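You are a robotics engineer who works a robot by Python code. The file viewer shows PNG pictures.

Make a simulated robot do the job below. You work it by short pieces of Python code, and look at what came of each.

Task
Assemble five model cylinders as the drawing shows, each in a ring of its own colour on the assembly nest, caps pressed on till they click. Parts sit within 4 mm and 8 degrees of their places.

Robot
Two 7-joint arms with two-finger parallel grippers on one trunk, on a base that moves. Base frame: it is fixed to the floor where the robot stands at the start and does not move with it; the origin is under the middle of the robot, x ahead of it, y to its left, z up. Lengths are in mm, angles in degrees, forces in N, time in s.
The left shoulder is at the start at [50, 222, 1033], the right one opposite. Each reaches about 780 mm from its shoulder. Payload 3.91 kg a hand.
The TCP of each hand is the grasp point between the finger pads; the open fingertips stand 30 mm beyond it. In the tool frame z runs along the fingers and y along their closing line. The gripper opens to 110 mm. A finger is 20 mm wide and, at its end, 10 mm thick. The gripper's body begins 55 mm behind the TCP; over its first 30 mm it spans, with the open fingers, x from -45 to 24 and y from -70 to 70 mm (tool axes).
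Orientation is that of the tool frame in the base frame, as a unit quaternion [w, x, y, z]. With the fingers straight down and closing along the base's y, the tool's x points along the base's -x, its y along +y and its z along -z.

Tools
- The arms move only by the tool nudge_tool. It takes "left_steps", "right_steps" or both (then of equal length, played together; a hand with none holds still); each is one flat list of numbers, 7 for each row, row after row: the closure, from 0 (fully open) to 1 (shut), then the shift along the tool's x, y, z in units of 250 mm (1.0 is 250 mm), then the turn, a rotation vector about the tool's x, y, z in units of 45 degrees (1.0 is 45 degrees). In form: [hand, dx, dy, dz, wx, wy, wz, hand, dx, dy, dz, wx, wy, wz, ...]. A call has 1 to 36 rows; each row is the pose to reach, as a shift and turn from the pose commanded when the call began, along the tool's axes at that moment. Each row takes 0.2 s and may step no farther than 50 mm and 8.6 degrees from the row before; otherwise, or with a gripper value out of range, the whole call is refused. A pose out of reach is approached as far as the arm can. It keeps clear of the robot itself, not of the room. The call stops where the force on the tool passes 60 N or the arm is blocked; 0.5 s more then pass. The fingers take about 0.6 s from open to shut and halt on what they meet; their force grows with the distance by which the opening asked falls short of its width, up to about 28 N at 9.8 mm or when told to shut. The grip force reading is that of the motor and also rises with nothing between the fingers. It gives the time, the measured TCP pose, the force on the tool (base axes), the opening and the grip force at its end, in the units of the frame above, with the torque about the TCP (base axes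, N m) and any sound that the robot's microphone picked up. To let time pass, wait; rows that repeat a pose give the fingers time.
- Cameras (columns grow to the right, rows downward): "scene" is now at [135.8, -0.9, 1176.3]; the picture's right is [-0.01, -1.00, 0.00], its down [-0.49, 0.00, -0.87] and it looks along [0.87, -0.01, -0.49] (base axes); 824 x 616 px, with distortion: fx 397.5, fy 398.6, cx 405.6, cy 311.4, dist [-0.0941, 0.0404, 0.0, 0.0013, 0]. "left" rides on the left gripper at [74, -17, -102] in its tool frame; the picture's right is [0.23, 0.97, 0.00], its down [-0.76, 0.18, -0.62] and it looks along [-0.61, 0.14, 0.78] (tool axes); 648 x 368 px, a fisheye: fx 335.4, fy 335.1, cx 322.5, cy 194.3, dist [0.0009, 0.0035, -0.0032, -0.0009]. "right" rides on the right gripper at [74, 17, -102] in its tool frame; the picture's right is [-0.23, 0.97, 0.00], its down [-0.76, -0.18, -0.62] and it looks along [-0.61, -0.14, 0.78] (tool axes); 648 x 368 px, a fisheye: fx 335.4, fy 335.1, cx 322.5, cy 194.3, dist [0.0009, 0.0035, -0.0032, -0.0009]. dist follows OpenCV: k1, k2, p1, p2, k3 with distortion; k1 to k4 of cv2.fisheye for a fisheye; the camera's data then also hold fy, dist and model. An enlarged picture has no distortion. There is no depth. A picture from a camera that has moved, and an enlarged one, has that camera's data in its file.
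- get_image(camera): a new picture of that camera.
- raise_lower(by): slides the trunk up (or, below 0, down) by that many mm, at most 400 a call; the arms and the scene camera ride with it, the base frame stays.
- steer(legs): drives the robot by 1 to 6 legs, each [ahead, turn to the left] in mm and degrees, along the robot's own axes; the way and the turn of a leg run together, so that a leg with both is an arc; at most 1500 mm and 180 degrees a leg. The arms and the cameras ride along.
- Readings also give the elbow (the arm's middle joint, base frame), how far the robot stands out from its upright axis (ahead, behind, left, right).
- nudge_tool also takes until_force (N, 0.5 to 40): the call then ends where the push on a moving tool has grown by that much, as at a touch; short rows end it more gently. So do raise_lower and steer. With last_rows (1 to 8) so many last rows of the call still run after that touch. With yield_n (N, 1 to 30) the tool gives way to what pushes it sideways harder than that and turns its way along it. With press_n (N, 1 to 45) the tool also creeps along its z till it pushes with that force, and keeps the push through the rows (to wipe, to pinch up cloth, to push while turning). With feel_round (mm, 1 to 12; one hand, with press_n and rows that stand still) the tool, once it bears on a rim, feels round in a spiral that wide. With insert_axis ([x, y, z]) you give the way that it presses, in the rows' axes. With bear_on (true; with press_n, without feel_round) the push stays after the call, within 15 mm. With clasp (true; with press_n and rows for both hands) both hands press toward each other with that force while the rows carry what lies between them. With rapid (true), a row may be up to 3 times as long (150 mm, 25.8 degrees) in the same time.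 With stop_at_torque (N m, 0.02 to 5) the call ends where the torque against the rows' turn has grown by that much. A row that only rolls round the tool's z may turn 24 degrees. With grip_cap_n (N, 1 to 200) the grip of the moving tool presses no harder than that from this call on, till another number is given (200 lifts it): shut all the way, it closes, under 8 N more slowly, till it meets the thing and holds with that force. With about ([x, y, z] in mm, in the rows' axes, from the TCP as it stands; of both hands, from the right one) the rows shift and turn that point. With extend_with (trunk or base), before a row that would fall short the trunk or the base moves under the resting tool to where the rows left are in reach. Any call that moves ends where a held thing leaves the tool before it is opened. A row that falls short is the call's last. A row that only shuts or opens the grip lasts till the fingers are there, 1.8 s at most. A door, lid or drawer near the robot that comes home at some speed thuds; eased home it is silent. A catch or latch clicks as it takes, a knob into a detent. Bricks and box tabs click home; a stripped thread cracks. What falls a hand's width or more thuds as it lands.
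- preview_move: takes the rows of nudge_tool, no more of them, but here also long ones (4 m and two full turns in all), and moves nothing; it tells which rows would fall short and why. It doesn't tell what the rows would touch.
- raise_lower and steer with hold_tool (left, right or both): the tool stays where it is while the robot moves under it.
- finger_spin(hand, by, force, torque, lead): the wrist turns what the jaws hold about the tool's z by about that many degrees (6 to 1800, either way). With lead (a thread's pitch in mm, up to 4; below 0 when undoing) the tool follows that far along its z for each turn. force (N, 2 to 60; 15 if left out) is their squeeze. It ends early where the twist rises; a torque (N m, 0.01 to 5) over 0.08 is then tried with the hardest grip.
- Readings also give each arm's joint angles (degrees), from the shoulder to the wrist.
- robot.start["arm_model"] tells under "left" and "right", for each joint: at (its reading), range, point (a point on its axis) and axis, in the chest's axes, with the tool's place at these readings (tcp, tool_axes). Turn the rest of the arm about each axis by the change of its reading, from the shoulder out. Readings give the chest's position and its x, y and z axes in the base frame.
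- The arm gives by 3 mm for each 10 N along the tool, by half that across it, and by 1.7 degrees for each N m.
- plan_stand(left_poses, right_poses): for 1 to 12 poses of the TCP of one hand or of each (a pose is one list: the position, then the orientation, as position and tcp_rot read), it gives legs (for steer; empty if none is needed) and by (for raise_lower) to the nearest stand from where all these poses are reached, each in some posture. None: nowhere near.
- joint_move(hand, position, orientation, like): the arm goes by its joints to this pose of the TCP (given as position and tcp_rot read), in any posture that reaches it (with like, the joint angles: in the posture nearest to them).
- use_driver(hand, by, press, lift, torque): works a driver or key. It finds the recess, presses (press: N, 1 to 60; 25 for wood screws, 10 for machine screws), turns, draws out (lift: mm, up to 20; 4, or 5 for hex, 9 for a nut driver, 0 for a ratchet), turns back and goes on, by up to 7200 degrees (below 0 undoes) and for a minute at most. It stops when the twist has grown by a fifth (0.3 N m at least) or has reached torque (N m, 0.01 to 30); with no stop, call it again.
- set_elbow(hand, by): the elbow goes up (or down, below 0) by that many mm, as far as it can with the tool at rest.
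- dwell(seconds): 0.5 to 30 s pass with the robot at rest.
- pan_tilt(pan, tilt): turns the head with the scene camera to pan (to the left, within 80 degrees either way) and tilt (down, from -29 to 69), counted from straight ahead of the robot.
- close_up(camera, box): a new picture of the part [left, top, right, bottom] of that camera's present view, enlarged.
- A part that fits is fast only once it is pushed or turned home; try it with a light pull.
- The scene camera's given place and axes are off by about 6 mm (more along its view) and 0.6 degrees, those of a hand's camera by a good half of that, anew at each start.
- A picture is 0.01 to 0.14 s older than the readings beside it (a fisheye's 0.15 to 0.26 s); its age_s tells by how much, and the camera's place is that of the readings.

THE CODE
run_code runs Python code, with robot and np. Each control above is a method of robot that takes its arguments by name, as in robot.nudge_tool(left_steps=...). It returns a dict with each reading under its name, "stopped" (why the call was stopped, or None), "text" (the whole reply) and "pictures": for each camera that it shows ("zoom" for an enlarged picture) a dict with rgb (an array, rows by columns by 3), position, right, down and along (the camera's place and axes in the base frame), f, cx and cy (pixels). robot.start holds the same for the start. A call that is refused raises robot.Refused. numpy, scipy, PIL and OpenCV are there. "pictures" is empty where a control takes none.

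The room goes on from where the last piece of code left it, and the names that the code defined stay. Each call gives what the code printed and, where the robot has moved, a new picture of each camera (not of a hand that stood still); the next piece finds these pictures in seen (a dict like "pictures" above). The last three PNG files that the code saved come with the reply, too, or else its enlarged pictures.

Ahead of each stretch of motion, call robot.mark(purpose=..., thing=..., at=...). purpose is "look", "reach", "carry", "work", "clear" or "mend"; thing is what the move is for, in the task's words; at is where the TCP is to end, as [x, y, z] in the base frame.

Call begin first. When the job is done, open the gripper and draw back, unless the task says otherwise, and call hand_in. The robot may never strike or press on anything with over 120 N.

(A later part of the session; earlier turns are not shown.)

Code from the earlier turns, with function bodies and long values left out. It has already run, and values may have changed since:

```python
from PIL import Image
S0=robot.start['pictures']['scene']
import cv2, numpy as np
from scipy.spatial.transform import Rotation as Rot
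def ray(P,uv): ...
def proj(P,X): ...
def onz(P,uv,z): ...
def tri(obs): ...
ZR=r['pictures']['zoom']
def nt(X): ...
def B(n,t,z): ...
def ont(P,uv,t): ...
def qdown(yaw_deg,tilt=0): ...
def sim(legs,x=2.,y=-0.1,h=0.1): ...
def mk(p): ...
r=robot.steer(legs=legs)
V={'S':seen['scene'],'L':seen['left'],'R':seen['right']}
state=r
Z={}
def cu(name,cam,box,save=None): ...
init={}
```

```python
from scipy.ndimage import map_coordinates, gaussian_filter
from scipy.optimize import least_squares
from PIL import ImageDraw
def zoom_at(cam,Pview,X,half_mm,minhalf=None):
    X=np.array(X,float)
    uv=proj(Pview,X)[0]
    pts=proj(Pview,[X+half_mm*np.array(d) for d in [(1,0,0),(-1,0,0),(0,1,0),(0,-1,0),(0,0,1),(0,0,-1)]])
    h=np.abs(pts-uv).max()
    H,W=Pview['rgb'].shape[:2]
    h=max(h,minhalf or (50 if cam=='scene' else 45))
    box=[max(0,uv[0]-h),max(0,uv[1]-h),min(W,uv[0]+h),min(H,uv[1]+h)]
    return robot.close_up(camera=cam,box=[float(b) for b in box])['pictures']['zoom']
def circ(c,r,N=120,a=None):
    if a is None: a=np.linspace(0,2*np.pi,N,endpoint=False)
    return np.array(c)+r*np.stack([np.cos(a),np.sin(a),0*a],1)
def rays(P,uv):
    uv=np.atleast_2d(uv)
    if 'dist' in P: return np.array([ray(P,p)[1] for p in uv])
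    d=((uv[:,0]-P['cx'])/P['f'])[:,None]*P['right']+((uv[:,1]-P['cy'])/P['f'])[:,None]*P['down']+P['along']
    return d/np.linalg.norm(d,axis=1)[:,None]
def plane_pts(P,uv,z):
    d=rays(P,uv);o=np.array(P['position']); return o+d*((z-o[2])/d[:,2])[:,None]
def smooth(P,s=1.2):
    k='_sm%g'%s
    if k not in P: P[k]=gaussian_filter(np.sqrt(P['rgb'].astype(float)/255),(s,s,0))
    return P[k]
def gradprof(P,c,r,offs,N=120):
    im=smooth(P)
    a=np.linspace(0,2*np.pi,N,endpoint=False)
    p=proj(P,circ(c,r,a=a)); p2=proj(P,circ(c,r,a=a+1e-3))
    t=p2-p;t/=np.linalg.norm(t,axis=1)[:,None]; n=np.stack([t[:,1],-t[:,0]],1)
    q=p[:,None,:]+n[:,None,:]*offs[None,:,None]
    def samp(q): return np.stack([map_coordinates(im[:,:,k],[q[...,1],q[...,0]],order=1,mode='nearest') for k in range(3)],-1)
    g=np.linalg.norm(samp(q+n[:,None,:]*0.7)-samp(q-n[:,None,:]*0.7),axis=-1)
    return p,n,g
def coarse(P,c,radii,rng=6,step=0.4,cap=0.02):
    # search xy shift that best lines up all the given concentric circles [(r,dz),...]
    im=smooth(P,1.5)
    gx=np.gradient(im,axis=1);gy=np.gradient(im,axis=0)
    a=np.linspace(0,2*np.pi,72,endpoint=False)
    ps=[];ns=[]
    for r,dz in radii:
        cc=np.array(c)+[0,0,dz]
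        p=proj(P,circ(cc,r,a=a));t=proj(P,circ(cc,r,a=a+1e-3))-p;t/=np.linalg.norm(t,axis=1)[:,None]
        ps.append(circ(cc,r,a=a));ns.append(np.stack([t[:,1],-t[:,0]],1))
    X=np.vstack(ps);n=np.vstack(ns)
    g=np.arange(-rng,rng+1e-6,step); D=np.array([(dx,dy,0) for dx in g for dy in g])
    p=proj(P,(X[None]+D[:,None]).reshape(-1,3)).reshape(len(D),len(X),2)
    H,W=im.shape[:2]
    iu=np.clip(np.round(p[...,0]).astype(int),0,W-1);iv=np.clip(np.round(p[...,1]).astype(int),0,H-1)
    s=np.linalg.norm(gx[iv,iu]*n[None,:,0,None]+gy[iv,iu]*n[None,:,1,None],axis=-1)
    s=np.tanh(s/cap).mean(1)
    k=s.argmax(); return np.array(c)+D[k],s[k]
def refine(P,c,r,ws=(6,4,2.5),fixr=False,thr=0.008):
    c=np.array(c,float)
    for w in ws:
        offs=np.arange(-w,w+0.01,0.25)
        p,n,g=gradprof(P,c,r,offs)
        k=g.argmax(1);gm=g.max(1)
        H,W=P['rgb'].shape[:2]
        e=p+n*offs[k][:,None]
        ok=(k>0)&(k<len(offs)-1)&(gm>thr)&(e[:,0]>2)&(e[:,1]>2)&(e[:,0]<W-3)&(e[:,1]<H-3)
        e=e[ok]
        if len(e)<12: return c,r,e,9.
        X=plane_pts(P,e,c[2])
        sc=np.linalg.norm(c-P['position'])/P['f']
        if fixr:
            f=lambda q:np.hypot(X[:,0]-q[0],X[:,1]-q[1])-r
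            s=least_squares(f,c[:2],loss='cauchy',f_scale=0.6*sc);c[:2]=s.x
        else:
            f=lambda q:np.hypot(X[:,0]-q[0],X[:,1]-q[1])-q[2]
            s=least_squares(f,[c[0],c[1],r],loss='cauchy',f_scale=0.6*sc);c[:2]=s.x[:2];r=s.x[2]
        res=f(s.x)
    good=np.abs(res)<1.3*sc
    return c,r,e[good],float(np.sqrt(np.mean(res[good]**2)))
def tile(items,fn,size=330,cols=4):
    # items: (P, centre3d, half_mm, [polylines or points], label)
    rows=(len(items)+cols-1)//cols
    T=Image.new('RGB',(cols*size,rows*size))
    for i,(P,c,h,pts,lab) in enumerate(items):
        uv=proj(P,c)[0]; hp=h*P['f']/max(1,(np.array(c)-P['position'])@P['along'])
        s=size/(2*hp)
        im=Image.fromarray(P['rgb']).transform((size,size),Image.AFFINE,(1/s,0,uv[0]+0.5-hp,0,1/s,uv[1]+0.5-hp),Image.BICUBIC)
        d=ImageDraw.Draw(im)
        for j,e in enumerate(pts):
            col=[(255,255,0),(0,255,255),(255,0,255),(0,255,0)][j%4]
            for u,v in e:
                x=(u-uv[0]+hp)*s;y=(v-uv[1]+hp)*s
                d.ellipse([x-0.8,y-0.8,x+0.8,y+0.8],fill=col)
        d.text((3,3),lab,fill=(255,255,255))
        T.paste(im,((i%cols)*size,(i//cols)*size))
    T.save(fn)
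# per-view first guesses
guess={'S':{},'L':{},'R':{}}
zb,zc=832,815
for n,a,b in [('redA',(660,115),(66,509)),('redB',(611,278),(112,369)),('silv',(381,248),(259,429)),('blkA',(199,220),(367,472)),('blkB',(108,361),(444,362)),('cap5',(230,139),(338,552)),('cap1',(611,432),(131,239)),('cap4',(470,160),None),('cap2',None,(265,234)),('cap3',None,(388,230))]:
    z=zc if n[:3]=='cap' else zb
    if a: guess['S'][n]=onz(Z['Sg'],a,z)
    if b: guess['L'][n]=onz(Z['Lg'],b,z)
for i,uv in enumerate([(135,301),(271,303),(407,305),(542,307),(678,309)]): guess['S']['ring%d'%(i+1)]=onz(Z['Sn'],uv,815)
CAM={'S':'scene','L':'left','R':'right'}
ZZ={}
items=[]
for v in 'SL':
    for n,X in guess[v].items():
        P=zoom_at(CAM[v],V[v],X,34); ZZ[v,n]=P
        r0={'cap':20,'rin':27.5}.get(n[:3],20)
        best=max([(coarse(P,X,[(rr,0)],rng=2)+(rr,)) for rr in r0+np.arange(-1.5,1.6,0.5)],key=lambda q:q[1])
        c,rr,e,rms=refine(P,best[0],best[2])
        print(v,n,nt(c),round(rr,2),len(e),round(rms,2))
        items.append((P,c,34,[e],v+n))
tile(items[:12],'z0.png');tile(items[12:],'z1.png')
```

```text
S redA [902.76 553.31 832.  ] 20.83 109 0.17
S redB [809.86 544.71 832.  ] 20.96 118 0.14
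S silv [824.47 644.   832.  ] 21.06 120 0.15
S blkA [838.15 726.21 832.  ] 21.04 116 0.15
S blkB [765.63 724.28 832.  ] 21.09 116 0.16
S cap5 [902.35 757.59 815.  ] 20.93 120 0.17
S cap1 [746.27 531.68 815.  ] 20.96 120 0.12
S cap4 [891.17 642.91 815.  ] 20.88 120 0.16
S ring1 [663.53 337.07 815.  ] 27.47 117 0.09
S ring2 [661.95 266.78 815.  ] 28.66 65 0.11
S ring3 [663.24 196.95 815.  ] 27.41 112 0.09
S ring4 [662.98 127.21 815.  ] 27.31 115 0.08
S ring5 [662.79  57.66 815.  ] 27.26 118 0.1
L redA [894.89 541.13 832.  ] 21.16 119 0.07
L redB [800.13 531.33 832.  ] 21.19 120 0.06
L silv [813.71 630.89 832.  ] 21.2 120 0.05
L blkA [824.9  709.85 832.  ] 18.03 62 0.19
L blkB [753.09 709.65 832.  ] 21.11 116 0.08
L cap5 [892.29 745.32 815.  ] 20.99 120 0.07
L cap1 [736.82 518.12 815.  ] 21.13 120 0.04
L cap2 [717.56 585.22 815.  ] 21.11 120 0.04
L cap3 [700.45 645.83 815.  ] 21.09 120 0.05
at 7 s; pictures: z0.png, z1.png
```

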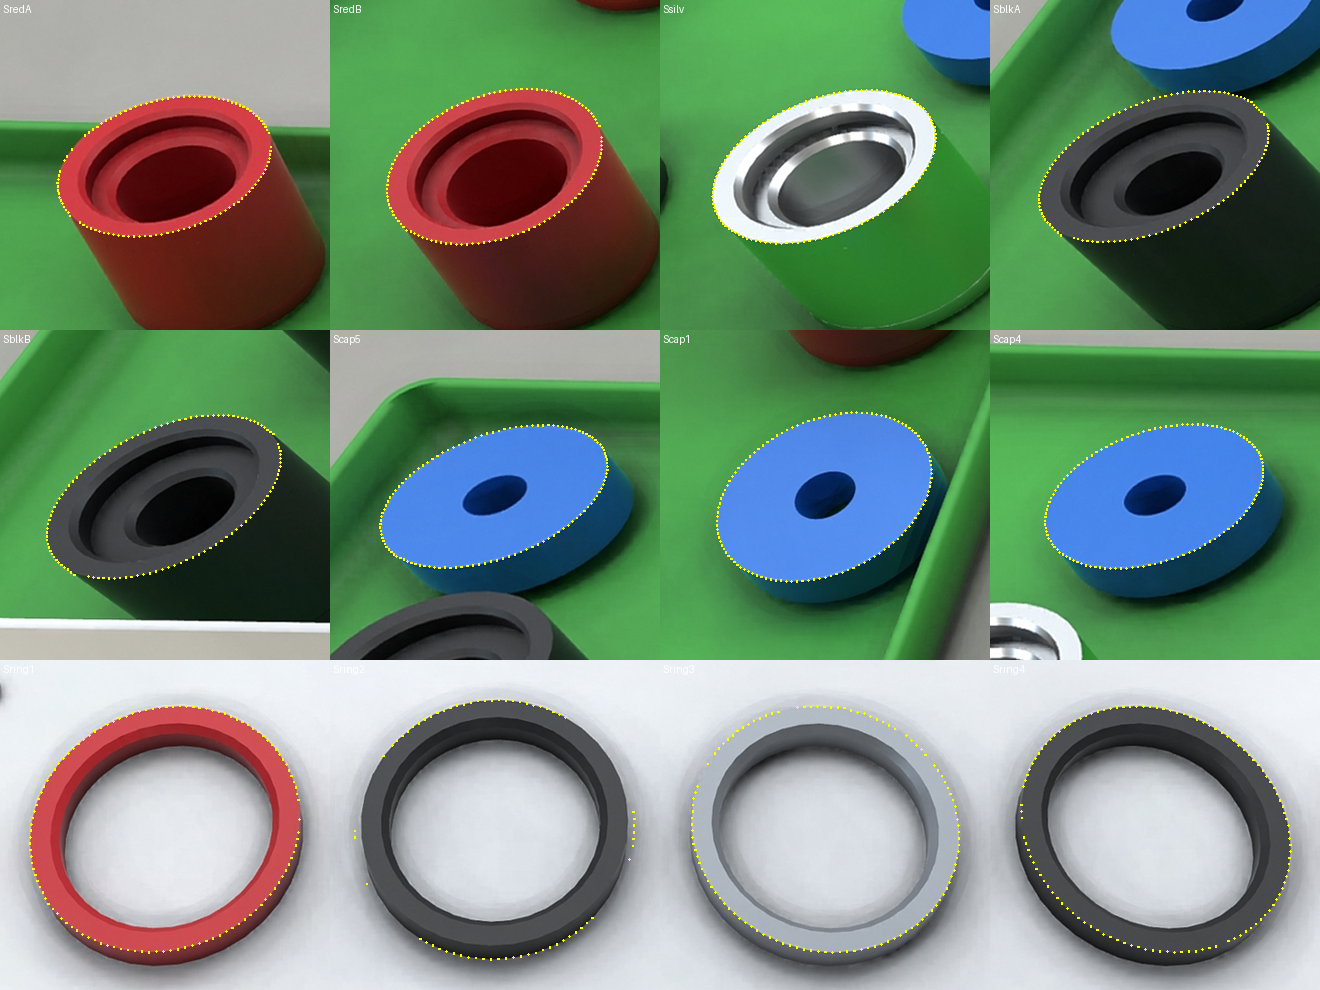

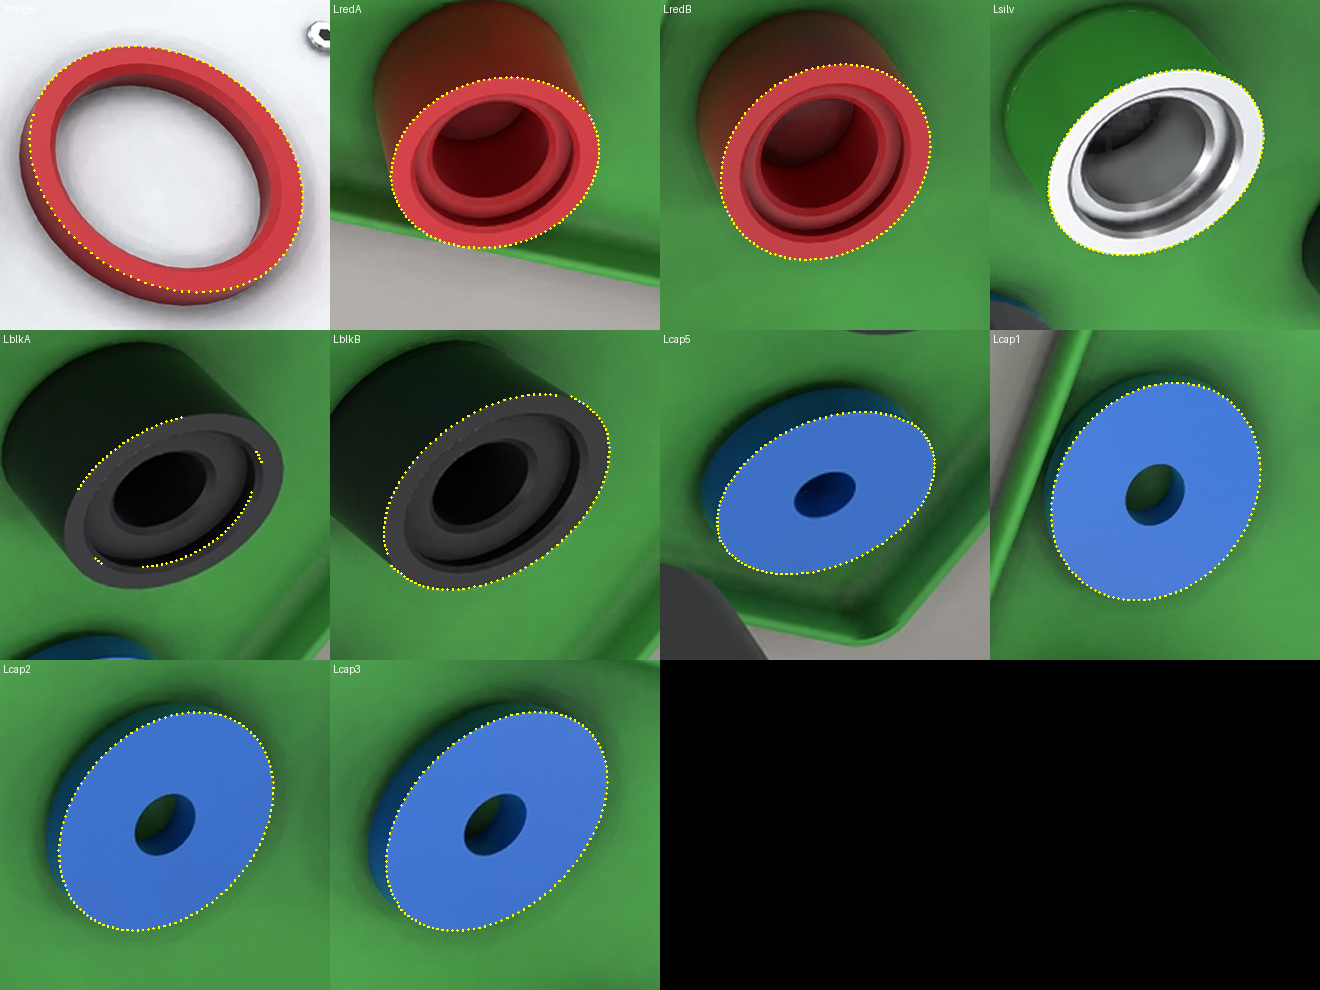

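```python
def q2R(q): return Rot.from_quat([q[1],q[2],q[3],q[0]]).as_matrix()
def pose(st,h): return np.array(st[h+'_position'],float),q2R(st[h+'_tcp_rot'])
items=[]
for v,h in [('L','left'),('R','right'),('S','left')]:
    p,R=pose(state,h)
    for sy in (-1,1):
        c=p+R@np.array([0,sy*58,20])
        P=zoom_at(CAM[v],V[v],c,22); ZZ[v,h,sy]=P
        seg=[]
        for x in (-10,10):
            seg+= [(x,sy*55.1,z) for z in np.arange(0,30.1,2)]
        seg+=[(x,sy*55.1,30) for x in np.arange(-10,10.1,2)]
        seg2=[(x,sy*65.1,30) for x in np.arange(-10,10.1,2)]
        items.append((P,c,26,[proj(P,p+np.array(seg)@R.T),proj(P,p+np.array(seg2)@R.T)],v+h+str(sy)))
tile(items,'z0.png',size=450,cols=3)
```

```text
at 7 s; pictures: z0.png
```

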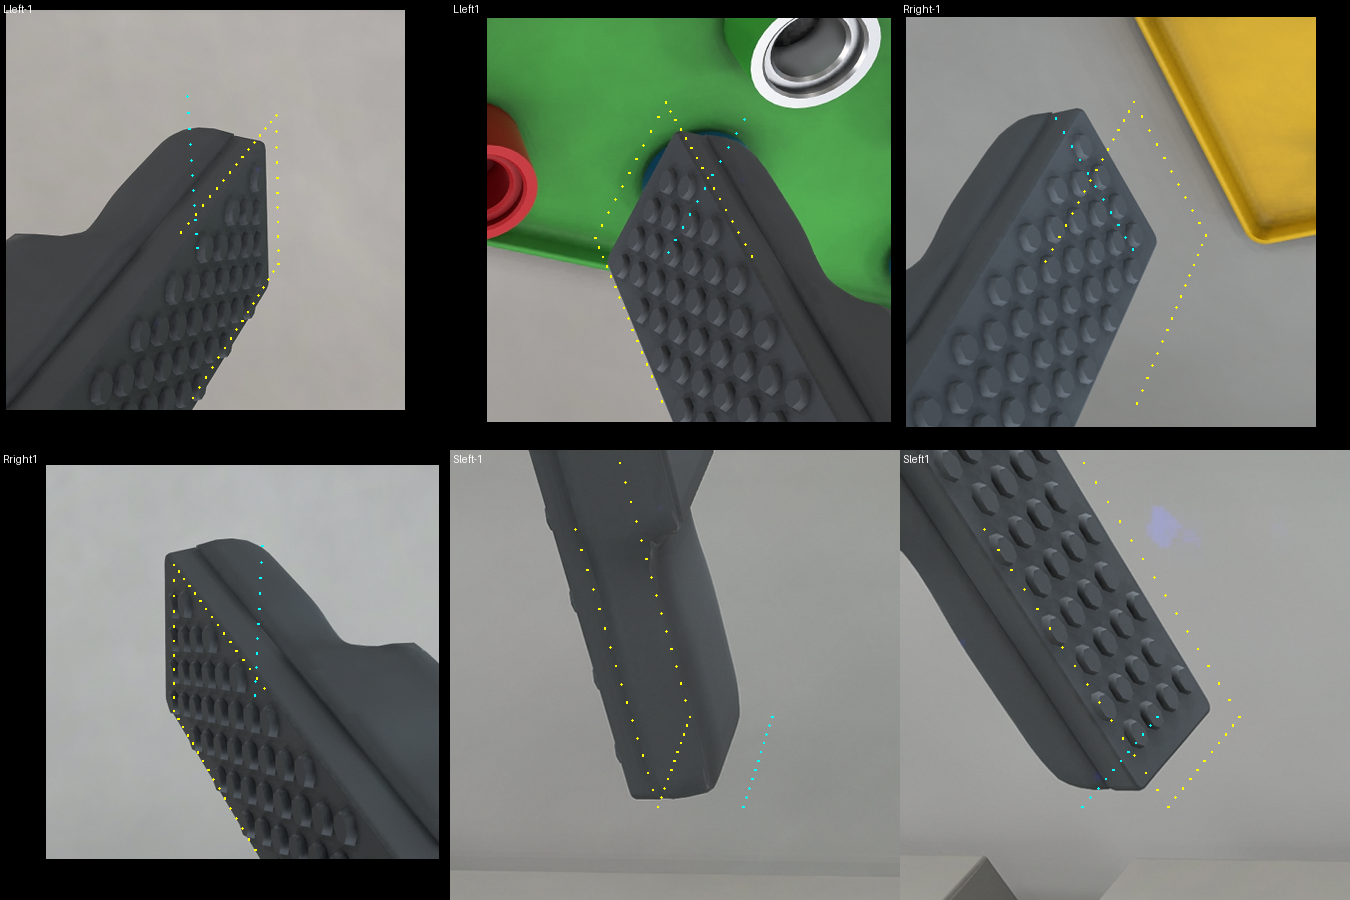

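```python
def untile(item,xy,size):
    P,c,h=item[:3]
    uv=proj(P,c)[0]; hp=h*P['f']/max(1,(np.array(c)-P['position'])@P['along']); s=size/(2*hp)
    return np.array(xy)/s+uv-hp
def camR(P): 
    M=np.stack([P['right'],P['down'],P['along']],1).astype(float)
    u,_,vt=np.linalg.svd(M); return u@vt
VIEWS={}   # id -> (cam, position, R)
def addview(vid,cam,P): VIEWS[vid]=(cam,np.array(P['position'],float),camR(P))
for v in 'SLR': addview(v+'0',v,V[v])
FOBS=[]  # (view, p, R, sx, sy, halfopen, ray)
for it,v,h,sy,cs in [(0,'L','left',-1,{1:(265,141),-1:(269,287)}),(1,'L','left',1,{1:(228,130),-1:(157,264)}),(2,'R','right',-1,{1:(183,107),-1:(258,240)}),(3,'R','right',1,{1:(165,105),-1:(167,255)}),(4,'S','left',-1,{1:(183,350)}),(5,'S','left',1,{1:(243,341),-1:(312,259)})]:
    p,R=pose(state,h)
    for sx,xy in cs.items():
        FOBS.append((v+'0',p,R,sx,sy,55.1,rays(items[it][0],untile(items[it],xy,450))[0]))
COBS=[] # (view,name,type,ray,angsize,sigma)
def addc(vid,P,name,typ,c,r,sig=1.):
    d=np.array(c)-P['position'];D=np.linalg.norm(d)
    COBS[:]=[o for o in COBS if not (o[0]==vid and o[1]==name and o[2]==typ)]
    COBS.append((vid,name,typ,d/D,None if r is None else r/D,sig))
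for v in 'SL':
    for n,X in guess[v].items():
        P=ZZ[v,n]; typ={'cap':'cap','rin':'ring'}.get(n[:3],'bar'); r0=27.4 if typ=='ring' else 21.05
        if n=='ring2': X=B(663.4,267,815)
        c,_=coarse(P,X,[(r0,0)],rng=1 if n=='ring2' else 3,step=0.25)
        c,rr,e,rms=refine(P,c,r0,ws=(4,2.5))
        addc(v+'0',P,n,typ,c,rr); 
        if n in('ring2','blkA'): print(v,n,nt(c),rr,len(e),rms)
items=[]
for v in 'SRL':
    for n in ['pb1','pb2','pb3','ps1','ps2']:
        X=init[n]-[0,0,15]
        P=zoom_at(CAM[v],V[v],X,30); ZZ[v,n]=P
        items.append((P,X,32,[],v+n))
tile(items,'z0.png',size=300,cols=5)
items2=[]
p,R=pose(state,'right')
for sy in (-1,1):
    c=p+R@np.array([0,sy*58,28]); P=zoom_at('scene',V['S'],c,15)
    items2.append((P,c,22,[proj(P,p+np.array([(x,sy*55.1,30) for x in np.arange(-10,10.1,2)])@R.T)],'S right'))
for n in ['redA','redB']:
    X=guess['L'][n]; P=zoom_at('right',V['R'],X,30,minhalf=25); ZZ['R',n]=P; items2.append((P,X,40,[],'R'+n))
tile(items2,'z1.png',size=400,cols=2)
```

```text
S blkA [838.15 726.21 832.  ] 21.043818904289175 117 0.1544306962423114
S ring2 [663.38 266.98 815.  ] 27.41497519274862 105 0.07989513142653178
L blkA [826.36 712.63 832.  ] 21.065827781488753 116 0.07944510615239374
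at 7 s; pictures: z0.png, z1.png
```

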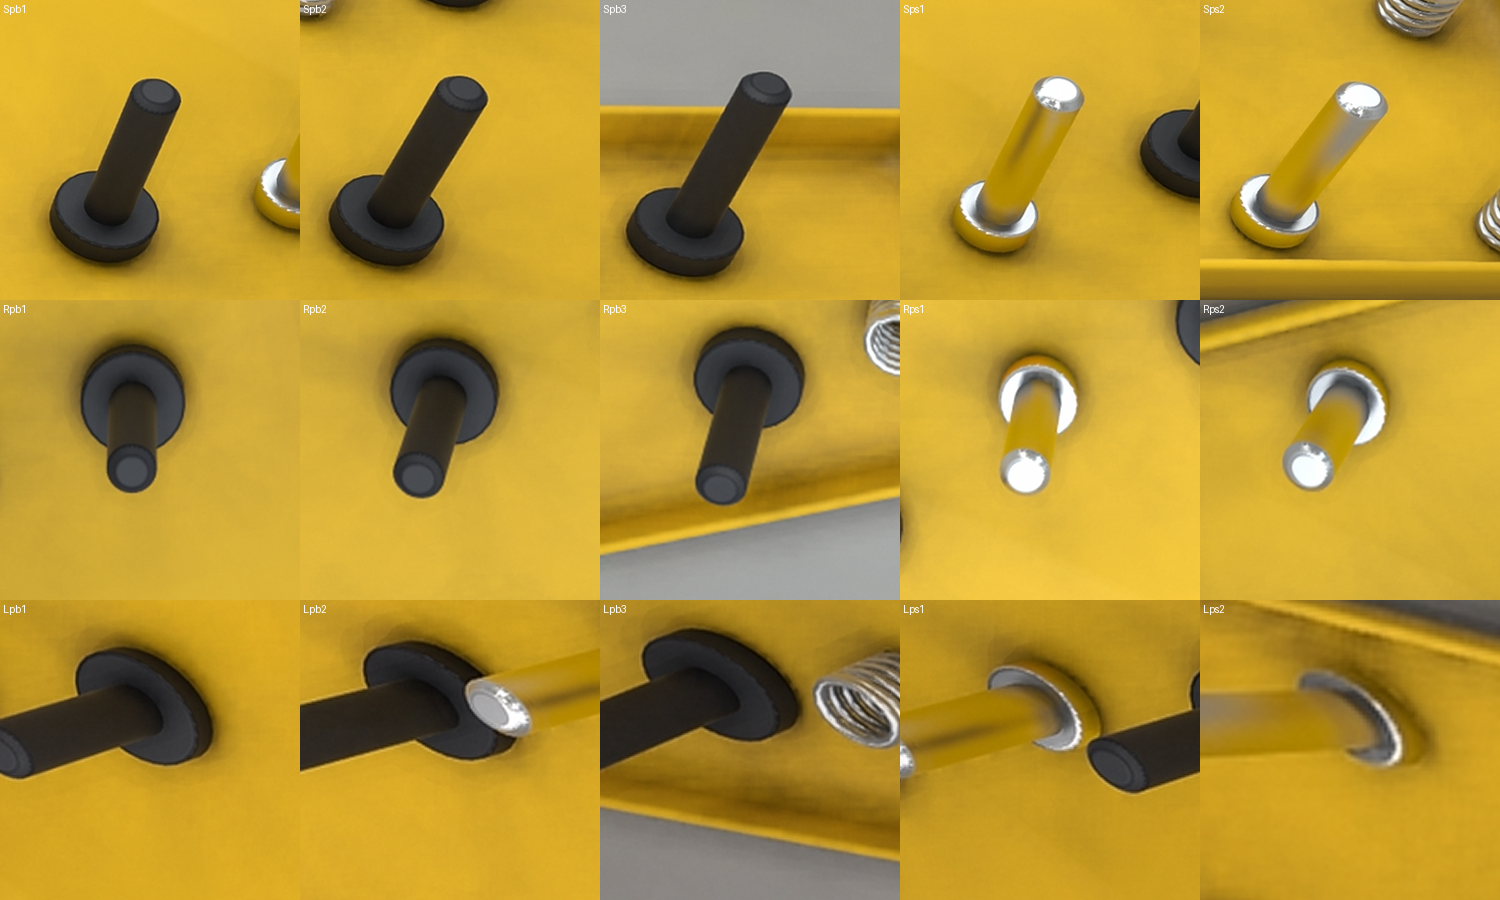

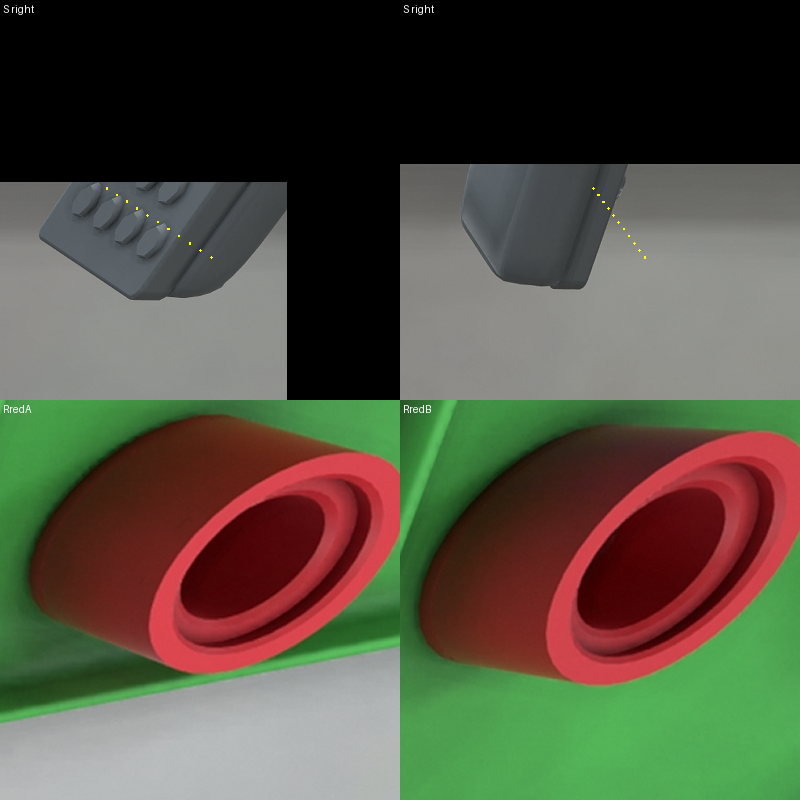

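```python
names=['pb1','pb2','pb3','ps1','ps2']
tops={'S':[(156,91),(163,88),(165,84),(158,89),(162,96)],'R':[(131,172),(118,179),(120,188),(124,174),(107,169)]}
heads={'S':[(105,209),(87,212),(86,224),(97,209),(77,204)],'R':[(132,103),(144,96),(149,82),(138,101),(147,106)]}
it3=[]
for j,v in enumerate('SR'):
    for i,n in enumerate(names):
        it=items[j*5+i];P=it[0]
        c=plane_pts(P,untile(it,tops[v][i],300),850)[0]
        c2,rr,e,rms=refine(P,c,3.0,ws=(3,2))
        addc(v+'0',P,n,'ptop',c2,None,1.3)
        ch=plane_pts(P,untile(it,heads[v][i],300),808)[0]
        r0=10.8 if n[1]=='b' else 8.2
        c3,r3,e3,rms3=refine(P,ch,r0,ws=(3,2))
        addc(v+'0',P,n,'phead',c3,None,2.5)
        print(v,n,nt(c2),round(rr,2),c2-c,nt(c3),round(r3,2))
        it3.append((P,it[1],32,[e,e3],v+n))
for i,n,xy in [(11,'ps1',(195,108)),(13,'pb1',(212,166))]:
    it=items[i];P=it[0];addc('L0',P,n,'ptop',plane_pts(P,untile(it,xy,300),850)[0],None,1.5)
for i,n,xy in [(2,'redA',(277,163)),(3,'redB',(280,158))]:
    it=items2[i];P=it[0];c=plane_pts(P,untile(it,xy,400),832)[0]
    c,_=coarse(P,c,[(21,0)],rng=3);c,rr,e,rms=refine(P,c,21);print(n,nt(c),rr,len(e),rms)
    addc('R0',P,n,'bar',c,rr,1.5); it3.append((P,c,34,[e],n))
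p,R=pose(state,'right')
for i,sy,cs in [(0,-1,{1:(132,300),-1:(38,237)}),(1,1,{1:(184,290)})]:
    for sx,xy in cs.items():
        FOBS.append(('S0',p,R,sx,sy,55.15,rays(items2[i][0],untile(items2[i],xy,400))[0]))
tile(it3,'z0.png',size=300,cols=5)

TZ0={'bar':832,'cap':815,'ring':815,'ptop':850,'phead':808}
TR0={'bar':21,'cap':21,'ring':27.4}
EXTRA=[]
def BA(verbose=True,sv=(0.3,0.04)):
    vids=list(VIEWS); objs=sorted({o[1] for o in COBS}); tz=sorted({o[2] for o in COBS}); tr=sorted({o[2] for o in COBS if o[4] is not None})
    idx={};x0=[]
    def add(k,v): idx[k]=slice(len(x0),len(x0)+len(v));x0.extend(v)
    for c in 'SLR': add('cam'+c,[0]*6)
    for v in vids: add('v'+v,[0]*6)
    for n in objs:
        o=[o for o in COBS if o[1]==n][0]; p=VIEWS[o[0]][1]; X=p+o[3]*(TZ0[o[2]]-p[2])/o[3][2]; add('o'+n,list(X[:2]))
    for t in tz: add('z'+t,[TZ0[t]])
    for t in tr: add('r'+t,[TR0[t]])
    add('fing',[9.7,0.3,30])
    x0=np.array(x0,float)
    def vp(x,v):
        c,p,R=VIEWS[v]; d=x[idx['cam'+c]]+x[idx['v'+v]]
        return p+R@d[:3], R@Rot.from_rotvec(np.radians(d[3:])).as_matrix()@R.T
    def f(x,lab=False):
        res=[];L=[]
        PV={v:vp(x,v) for v in vids}
        for c in 'SLR':
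            d=x[idx['cam'+c]]; s=np.array([4,4,7,.4,.4,.4]) if c=='S' else np.array([2.2,2.2,3.5,.25,.25,.25])
            res+=list(d/s)
        for v in vids: res+=list(x[idx['v'+v]]/np.array([sv[0]]*3+[sv[1]]*3))
        fg=x[idx['fing']]; res+=list((fg-[9.7,0.3,30])/[.5,.4,.4])
        n0=len(res)
        for v,n,t,d,a,sg in COBS:
            p,dR=PV[v]; X=np.r_[x[idx['o'+n]],x[idx['z'+t]]]-p; D=np.linalg.norm(X)
            e=(X/D-dR@d)/(0.0005*sg); res+=list(e)
            er=0
            if a is not None: er=(x[idx['r'+t]][0]/D-a)/(0.0003*sg); res.append(er)
            L.append((v,n,t,round(float(np.linalg.norm(X/D-dR@d)*D),2),round(float(er*0.0003*sg*D),2)))
        for v,pt,R,sx,sy,ho,d in FOBS:
            p,dR=PV[v]; X=pt+R@np.array([sx*fg[0],sy*(ho+fg[1]),fg[2]])-p;D=np.linalg.norm(X)
            e=(X/D-dR@d)*D/(0.6 if v[0]=='S' else 0.3); res+=list(e); L.append((v,'fing',sx,sy,round(float(np.linalg.norm(X/D-dR@d)*D),2)))
        for g in EXTRA: res+=list(np.atleast_1d(g(x,idx)))
        return L if lab else np.array(res)
    s=least_squares(f,x0,loss='soft_l1',f_scale=2.0,x_scale=1.0)
    sd=np.sqrt(np.diag(np.linalg.pinv(s.jac.T@s.jac)))
    sol={k:s.x[i] for k,i in idx.items()}; sds={k:sd[i] for k,i in idx.items()}
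    if verbose:
        print('cost',round(s.cost,1),'n',len(s.fun))
        for k in sol:
            if k[0]=='o': print(k,nt(np.r_[sol[k],0])[:2],sds[k])
            elif k[0]!='v' or verbose>1: print(k,sol[k],sds[k])
        L=f(s.x,True); print([l for l in L if (l[4] if l[1]=='fing' else l[3])>0.45])
    return sol
sol=BA()
```

```text
S pb1 [833.17  64.17 850.  ] 3.32 [-0.14 -0.5   0.  ] [836.82  62.49 808.  ] 11.02
S pb2 [859.23 -28.25 850.  ] 3.29 [-0.2  -0.54  0.  ] [863.18 -30.95 808.  ] 10.97
S pb3 [938.53 -63.6  850.  ] 3.47 [ 0.07 -0.52  0.  ] [943.64 -67.56 808.  ] 11.04
S ps1 [840.01  20.99 850.  ] 3.42 [-0.3  -0.21  0.  ] [843.45  18.62 808.  ] 8.11
S ps2 [788.4  -49.75 850.  ] 3.31 [-0.07 -0.09  0.  ] [791.14 -53.13 808.  ] 8.17
R pb1 [829.52  57.6  850.  ] 3.17 [0.12 0.11 0.  ] [830.94  57.05 808.  ] 10.93
R pb2 [857.98 -37.61 850.  ] 3.17 [0. 0. 0.] [859.68 -38.91 808.  ] 10.95
R pb3 [941.47 -75.13 850.  ] 3.14 [ 0.19 -0.27  0.  ] [943.5  -76.55 808.  ] 10.8
R ps1 [838.51  13.13 850.  ] 4.28 [ 1.34 -0.25  0.  ] [838.94  11.73 808.  ] 8.49
R ps2 [785.63 -60.17 850.  ] 3.24 [ 0.43 -0.32  0.  ] [786.15 -61.84 808.  ] 8.59
redA [889.8  552.75 832.  ] 21.033699345228992 117 0.09559576626635488
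redB [795.54 542.66 832.  ] 21.033883401642935 119 0.08361076840999367
cost 15.5 n 243
camS [ 3.7   2.87 -2.11  0.52  0.4  -0.53] [0.85 0.85 0.7  0.16 0.1  0.09]
camL [-0.3  -3.5   1.83 -0.11  0.05 -0.01] [0.47 0.62 0.67 0.18 0.12 0.08]
camR [3.25 0.36 5.2  0.35 0.03 0.13] [0.44 0.59 0.71 0.17 0.1  0.08]
oblkA [814.53 690.62] [1.78 1.17]
oblkB [745.98 687.72] [1.48 1.25]
ocap1 [731.28 509.42] [1.12 0.7 ]
ocap2 [713.16 572.41] [1.15 0.91]
ocap3 [697.05 629.36] [1.21 1.15]
ocap4 [868.33 615.62] [2.02 0.95]
ocap5 [877.45 723.25] [2.27 1.25]
opb1 [822.42  63.38] [0.88 0.92]
opb2 [849.15 -26.87] [0.93 1.21]
opb3 [927.81 -62.2 ] [1.14 1.53]
ops1 [830.23  21.09] [0.89 1.03]
ops2 [780.39 -48.16] [0.82 1.12]
oredA [878.61 530.27] [1.66 0.68]
oredB [790.02 521.08] [1.27 0.67]
oring1 [522.42 264.79] [0.51 0.56]
oring2 [522.54 245.98] [0.48 0.53]
oring3 [522.67 227.12] [0.46 0.51]
oring4 [522.77 208.26] [0.45 0.5 ]
oring5 [522.88 189.39] [0.44 0.5 ]
osilv [802.69 614.09] [1.53 0.91]
zbar [854.63] [1.48]
zcap [836.53] [1.56]
zphead [831.08] [1.44]
zptop [867.41] [1.3]
zring [1123.16] [0.63]
rbar [19.77] [0.09]
rcap [19.82] [0.1]
rring [7.38] [0.04]
fing [ 9.76  0.58 29.88] [0.12 0.19 0.4 ]
[('S0', 'pb3', 'phead', 0.55, 0.0), ('S0', 'ps1', 'phead', 0.54, 0.0), ('S0', 'ps2', 'phead', 0.48, 0.0), ('R0', 'ps1', 'ptop', 0.56, 0.0), ('R0', 'ps1', 'phead', 0.66, 0.0), ('R0', 'ps2', 'phead', 0.58, 0.0), ('S0', 'fing', 1, -1, 0.49)]
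at 7 s; pictures: z0.png
```

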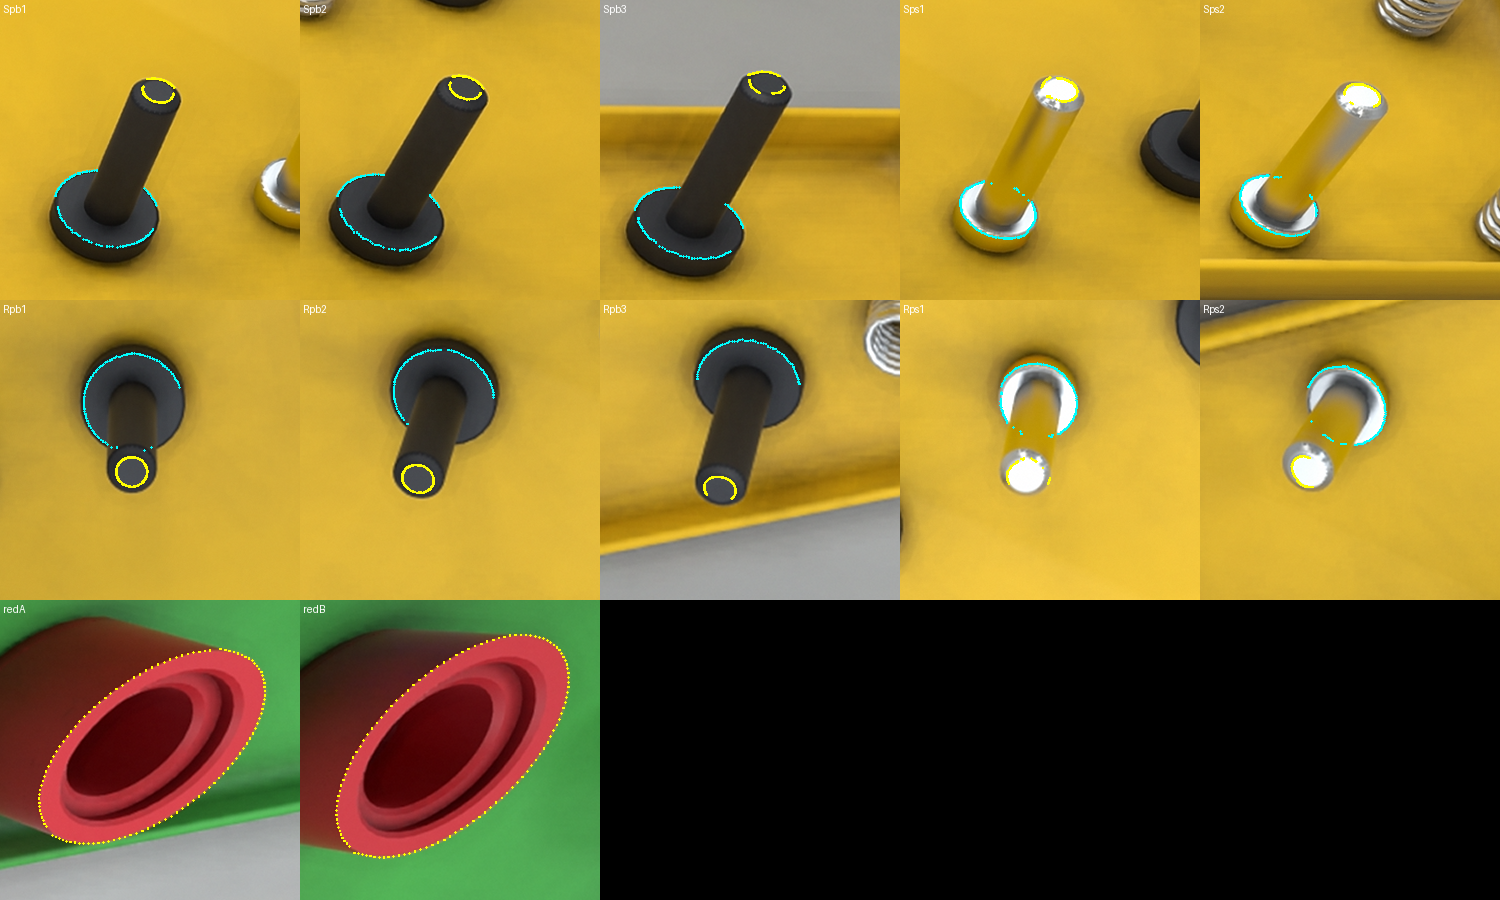

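```python
def cor(P,cam,vid=None):
    R=camR(P); d=sol['cam'+cam]+(sol['v'+vid] if vid and 'v'+vid in sol else 0)
    Q={k:v for k,v in P.items()}
    R2=R@Rot.from_rotvec(np.radians(d[3:])).as_matrix()
    Q['position']=np.array(P['position'])+R@d[:3]; Q['right'],Q['down'],Q['along']=R2.T
    return Q
TZ0.update({'bar':853,'cap':835,'ring':838,'ptop':866,'phead':830})
EXTRA[:]=[lambda x,idx:(x[idx['zring']]-838)/3., lambda x,idx:(x[idx['rbar']]-20)/0.15]
COBS[:]=[o for o in COBS if not(o[0]=='R0' and o[1]=='ps1' and o[2]=='ptop')]
sol=BA()
ZRc=cor(ZR,'R'); Snc=cor(Z['Sn'],'S')
for a,b in [((153,296),(678,309)),((249,320),(542,307)),((340,344),(407,305))]:
    X,e=tri([(ZRc,a),(Snc,b)]);print(nt(X),e)
def O(n,t=None):
    t=t or {'cap':'cap','rin':'ring'}.get(n[:3],'ptop' if n[0]=='p' else 'bar')
    return np.r_[sol['o'+n],sol['z'+t]]
items=[]
for v,n in [('S','redB'),('L','redB'),('S','blkA'),('L','blkA')]:
    P=cor(ZZ[v,n],v,v+'0');c=O(n); rb=11.5 if n[0]=='r' else 9
    items.append((P,c-[0,0,10],32,[proj(P,circ(c-[0,0,30],20,60)),proj(P,circ(c,16.5,60)),proj(P,circ(c-[0,0,5],15.3,60)),proj(P,circ(c-[0,0,7],rb,60))],v+n))
for v,n in [('S','cap4'),('L','cap3')]:
    P=cor(ZZ[v,n],v,v+'0');c=O(n)
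    items.append((P,c-[0,0,4],30,[proj(P,circ(c-[0,0,8],20,60)),proj(P,circ(c,5.5,30)),proj(P,circ(c-[0,0,12],5.5,30))],v+n))
tile(items,'z0.png',size=500,cols=3)
```

```text
cost 13.5 n 242
camS [ 3.8   2.83 -2.21  0.5   0.4  -0.54] [0.84 0.85 0.7  0.16 0.1  0.08]
camL [-0.32 -3.51  1.79 -0.12  0.06  0.01] [0.47 0.62 0.67 0.18 0.12 0.08]
camR [3.31 0.28 5.19 0.31 0.01 0.13] [0.44 0.58 0.71 0.16 0.1  0.08]
oblkA [814.97 691.44] [1.68 1.12]
oblkB [746.27 688.55] [1.4 1.2]
ocap1 [731.47 509.79] [1.08 0.69]
ocap2 [713.32 572.9 ] [1.11 0.89]
ocap3 [697.19 629.99] [1.17 1.11]
ocap4 [868.72 616.16] [1.96 0.93]
ocap5 [877.96 724.04] [2.17 1.21]
opb1 [822.68  63.17] [0.86 0.89]
opb2 [849.51 -27.18] [0.92 1.18]
opb3 [928.29 -62.56] [1.12 1.49]
ops1 [830.07  20.82] [0.89 1.06]
ops2 [780.67 -48.5 ] [0.81 1.09]
oredA [879.14 530.71] [1.57 0.68]
oredB [790.36 521.5 ] [1.21 0.66]
oring1 [653.29 324.68] [1.66 0.63]
oring2 [653.74 258.31] [1.41 0.88]
oring3 [654.21 191.74] [1.18 1.24]
oring4 [654.56 125.21] [0.98 1.63]
oring5 [654.97  58.61] [0.84 2.05]
osilv [803.08 614.73] [1.45 0.88]
zbar [853.89] [1.4]
zcap [835.86] [1.49]
zphead [830.74] [1.43]
zptop [866.99] [1.28]
zring [838.] [3.]
rbar [19.83] [0.08]
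rcap [19.86] [0.1]
rring [26.03] [0.21]
fing [ 9.76  0.59 29.88] [0.12 0.19 0.4 ]
[('S0', 'pb3', 'phead', 0.47, 0.0), ('S0', 'ps2', 'phead', 0.57, 0.0), ('R0', 'ps2', 'phead', 0.53, 0.0)]
[652.74  60.21 838.66] [1.0, 1.0]
[652.88 126.18 837.41] [0.9, 0.9]
[651.99 192.33 838.45] [0.9, 0.9]
at 7 s; pictures: z0.png
```

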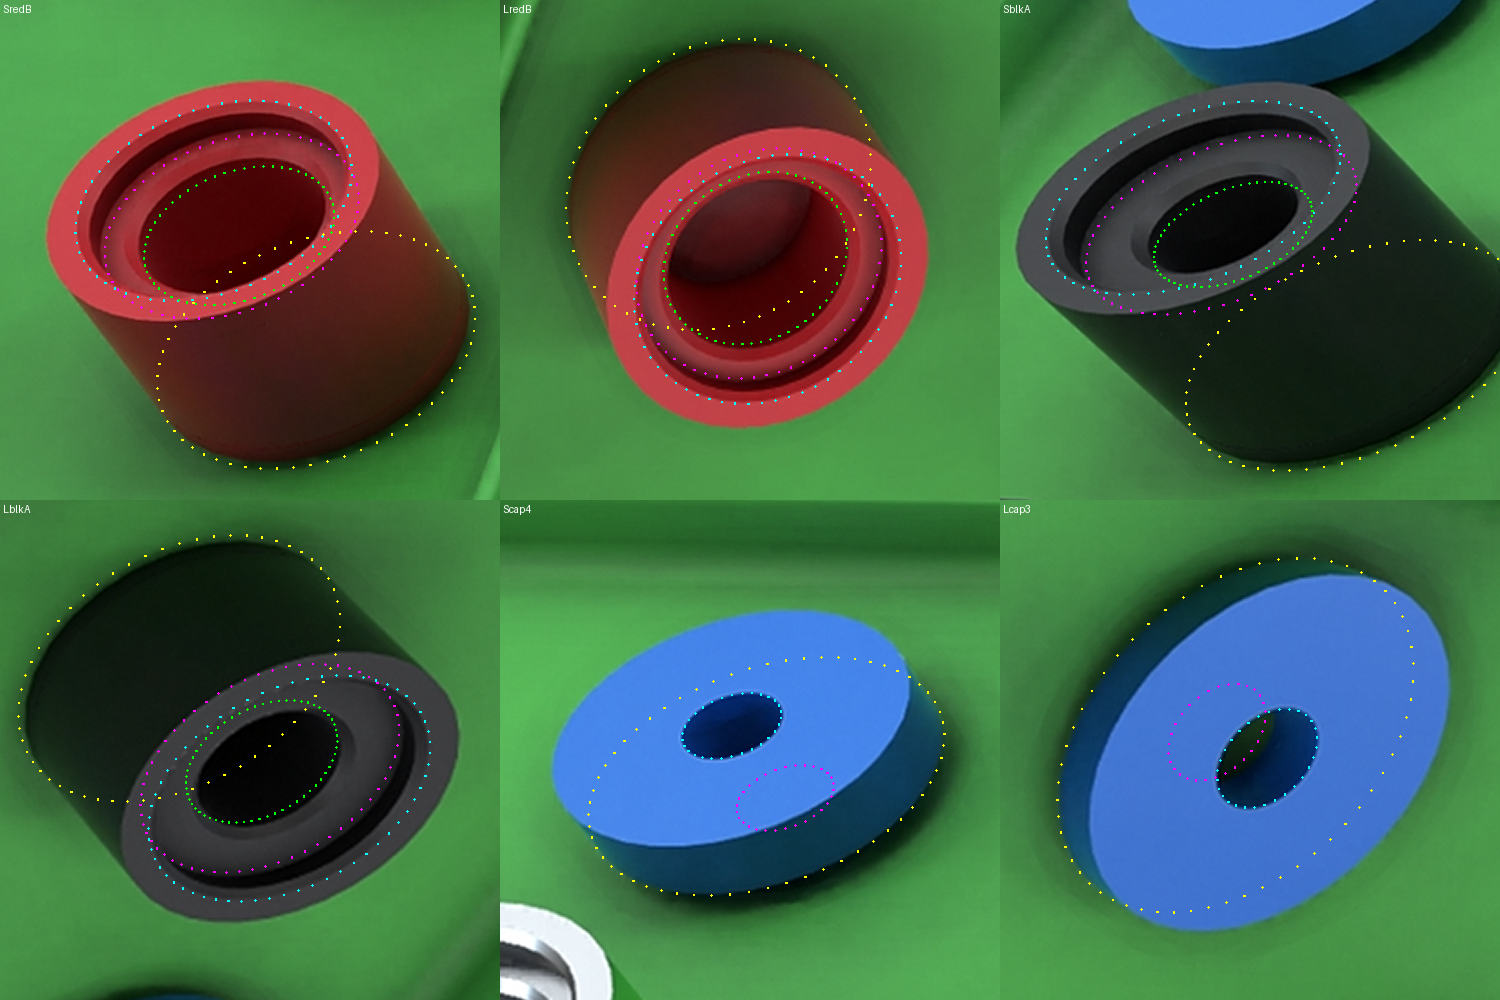

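```python
Sc=cor(V['S'],'S','S0');Lc=cor(V['L'],'L','L0');Rc=cor(V['R'],'R','R0')
Sg=cor(Z['Sg'],'S','S0');Lg=cor(Z['Lg'],'L','L0');Ls=cor(Z['Ls'],'L','L0');S0c=cor(S0,'S');Sy=cor(Z['Sy'],'S','S0');Ry=cor(Z['Ry'],'R','R0')
print('sign TR',[(nt(X),e) for X,e in [tri([(Sg,(449,434)),(S0c,(383.5,218))])]])
print('sign TL',[(nt(X),e) for X,e in [tri([(Ls,(488,630)),(S0c,(261,197))])]])
print('sign BR',[(nt(X),e) for X,e in [tri([(Sc,(201,503)),(S0c,(352,338))])]])
print('sign base back',nt(onz(Sc,(231,392),824)),nt(onz(Lg,(642,148),824)))
for a,b in [((622,600),(148,68)),((190,90),(354,594))]:
    X,e=tri([(Sg,a),(Lg,b)]);print('green',nt(X),e)
print(nt(onz(Sg,(803,102),836)))
for a,b in [((567,99),(206,567)),((783,520),(42,241)),((12,520),(537,112))]:
    X,e=tri([(Sy,a),(Ry,b)]);print('yellow',nt(X),e)
for n,a,b in [('s5',(188,112),(441,503)),('s4',(350,155),(336,490)),('s3',(629,324),(152,385)),('s1',(274,481),(365,190)),('s2',(702,474),(95,267))]:
    X,e=tri([(Sy,a),(Ry,b)]); init[n]=X; print(n,nt(X),e)
# hand outline from the start picture
st0=robot.start
im=Image.fromarray(S0['rgb']).resize((1648,1232),Image.BICUBIC);d=ImageDraw.Draw(im)
for h in ('left','right'):
    p,R=pose(st0,h)
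    for z,rad,col in [(-135,45,'yellow'),(-160,45,'cyan'),(-190,45,'magenta')]:
        a=np.linspace(0,2*np.pi,60);pts=proj(S0c,p+np.stack([rad*np.cos(a),rad*np.sin(a),0*a+z],1)@R.T)
        d.line([tuple(2*q+0.5) for q in pts],fill=col)
    for z in (-55,-85,-110):
        pts=proj(S0c,p+np.array([(24,-70,z),(24,70,z),(-45,70,z),(-45,-70,z),(24,-70,z)])@R.T);d.line([tuple(2*q+0.5) for q in pts],fill='red')
    q=proj(S0c,p+R@np.array([74,-17 if h=='left' else 17,-102]))[0]*2;d.ellipse([q[0]-4,q[1]-4,q[0]+4,q[1]+4],fill='lime')
im.crop((0,0,1648,800)).save('z0.png')
```

```text
sign TR [(array([623.24, 436.65, 999.01]), [1.7, 1.7])]
sign TL [(array([619.95, 736.06, 996.63]), [0.5, 0.5])]
sign BR [(array([523.94, 434.27, 826.21]), [0.9, 0.9])]
sign base back [639.58 435.28 824.  ] [637.51 731.52 824.  ]
green [665.41 487.26 831.19] [1.4, 1.4]
green [906.44 754.84 837.1 ] [0.2, 0.2]
[908.22 483.78 836.  ]
yellow [ 957.26 -118.17  836.52] [0.1, 0.1]
yellow [ 761.3  -117.8   840.85] [0.4, 0.4]
yellow [758.33 114.28 836.13] [0.1, 0.1]
s5 [940.96  27.76 840.48] [0.2, 0.2]
s4 [920.7  -26.76 839.63] [0.3, 0.3]
s3 [839.47 -98.06 841.57] [0.1, 0.1]
s1 [771.82  33.69 841.03] [0.2, 0.2]
s2 [777.54 -98.98 841.7 ] [0.3, 0.3]
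at 7 s; pictures: z0.png
```

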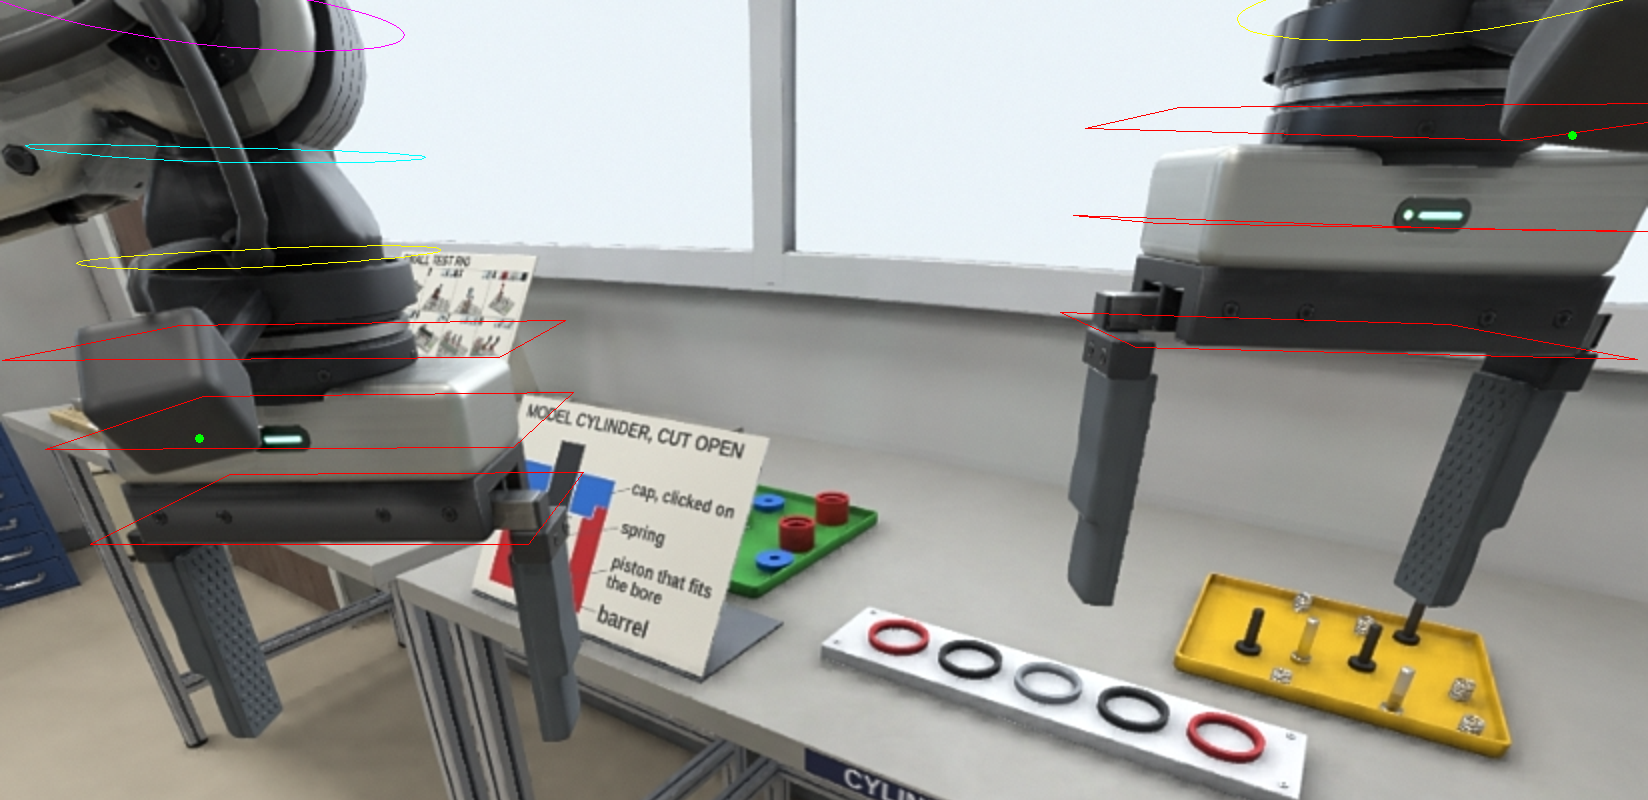

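```python
def line(a,b,n=25): return np.array([np.array(a)+(np.array(b)-np.array(a))*s for s in np.linspace(0,1,n)])
items=[]
for v,X,h,ls in [('S',B(888,734,832),40,[(906,690,906,756),(840,755,906,755)]),('L',B(888,734,832),40,[(906,690,906,756),(840,755,906,755)]),('L',B(685,630,832),40,[(665,590,665,670)]),
                 ('S',B(775,-102,832),32,[(760,-118,760,-70),(760,-118,810,-118)]),('R',B(775,-102,832),32,[(760,-118,760,-70),(760,-118,810,-118)]),('L',B(725,500,832),45,[(680,485,780,485)])]:
    P=cor(zoom_at(CAM[v],V[v],X,h),v,v+'0')
    items.append((P,X,h,[np.vstack([proj(P,line(B(l[0],l[1],837),B(l[2],l[3],837))) for l in ls]),np.vstack([proj(P,line(B(l[0],l[1],824),B(l[2],l[3],824))) for l in ls])],v))
tile(items,'z0.png',size=500,cols=3)
```

```text
at 7 s; pictures: z0.png
```

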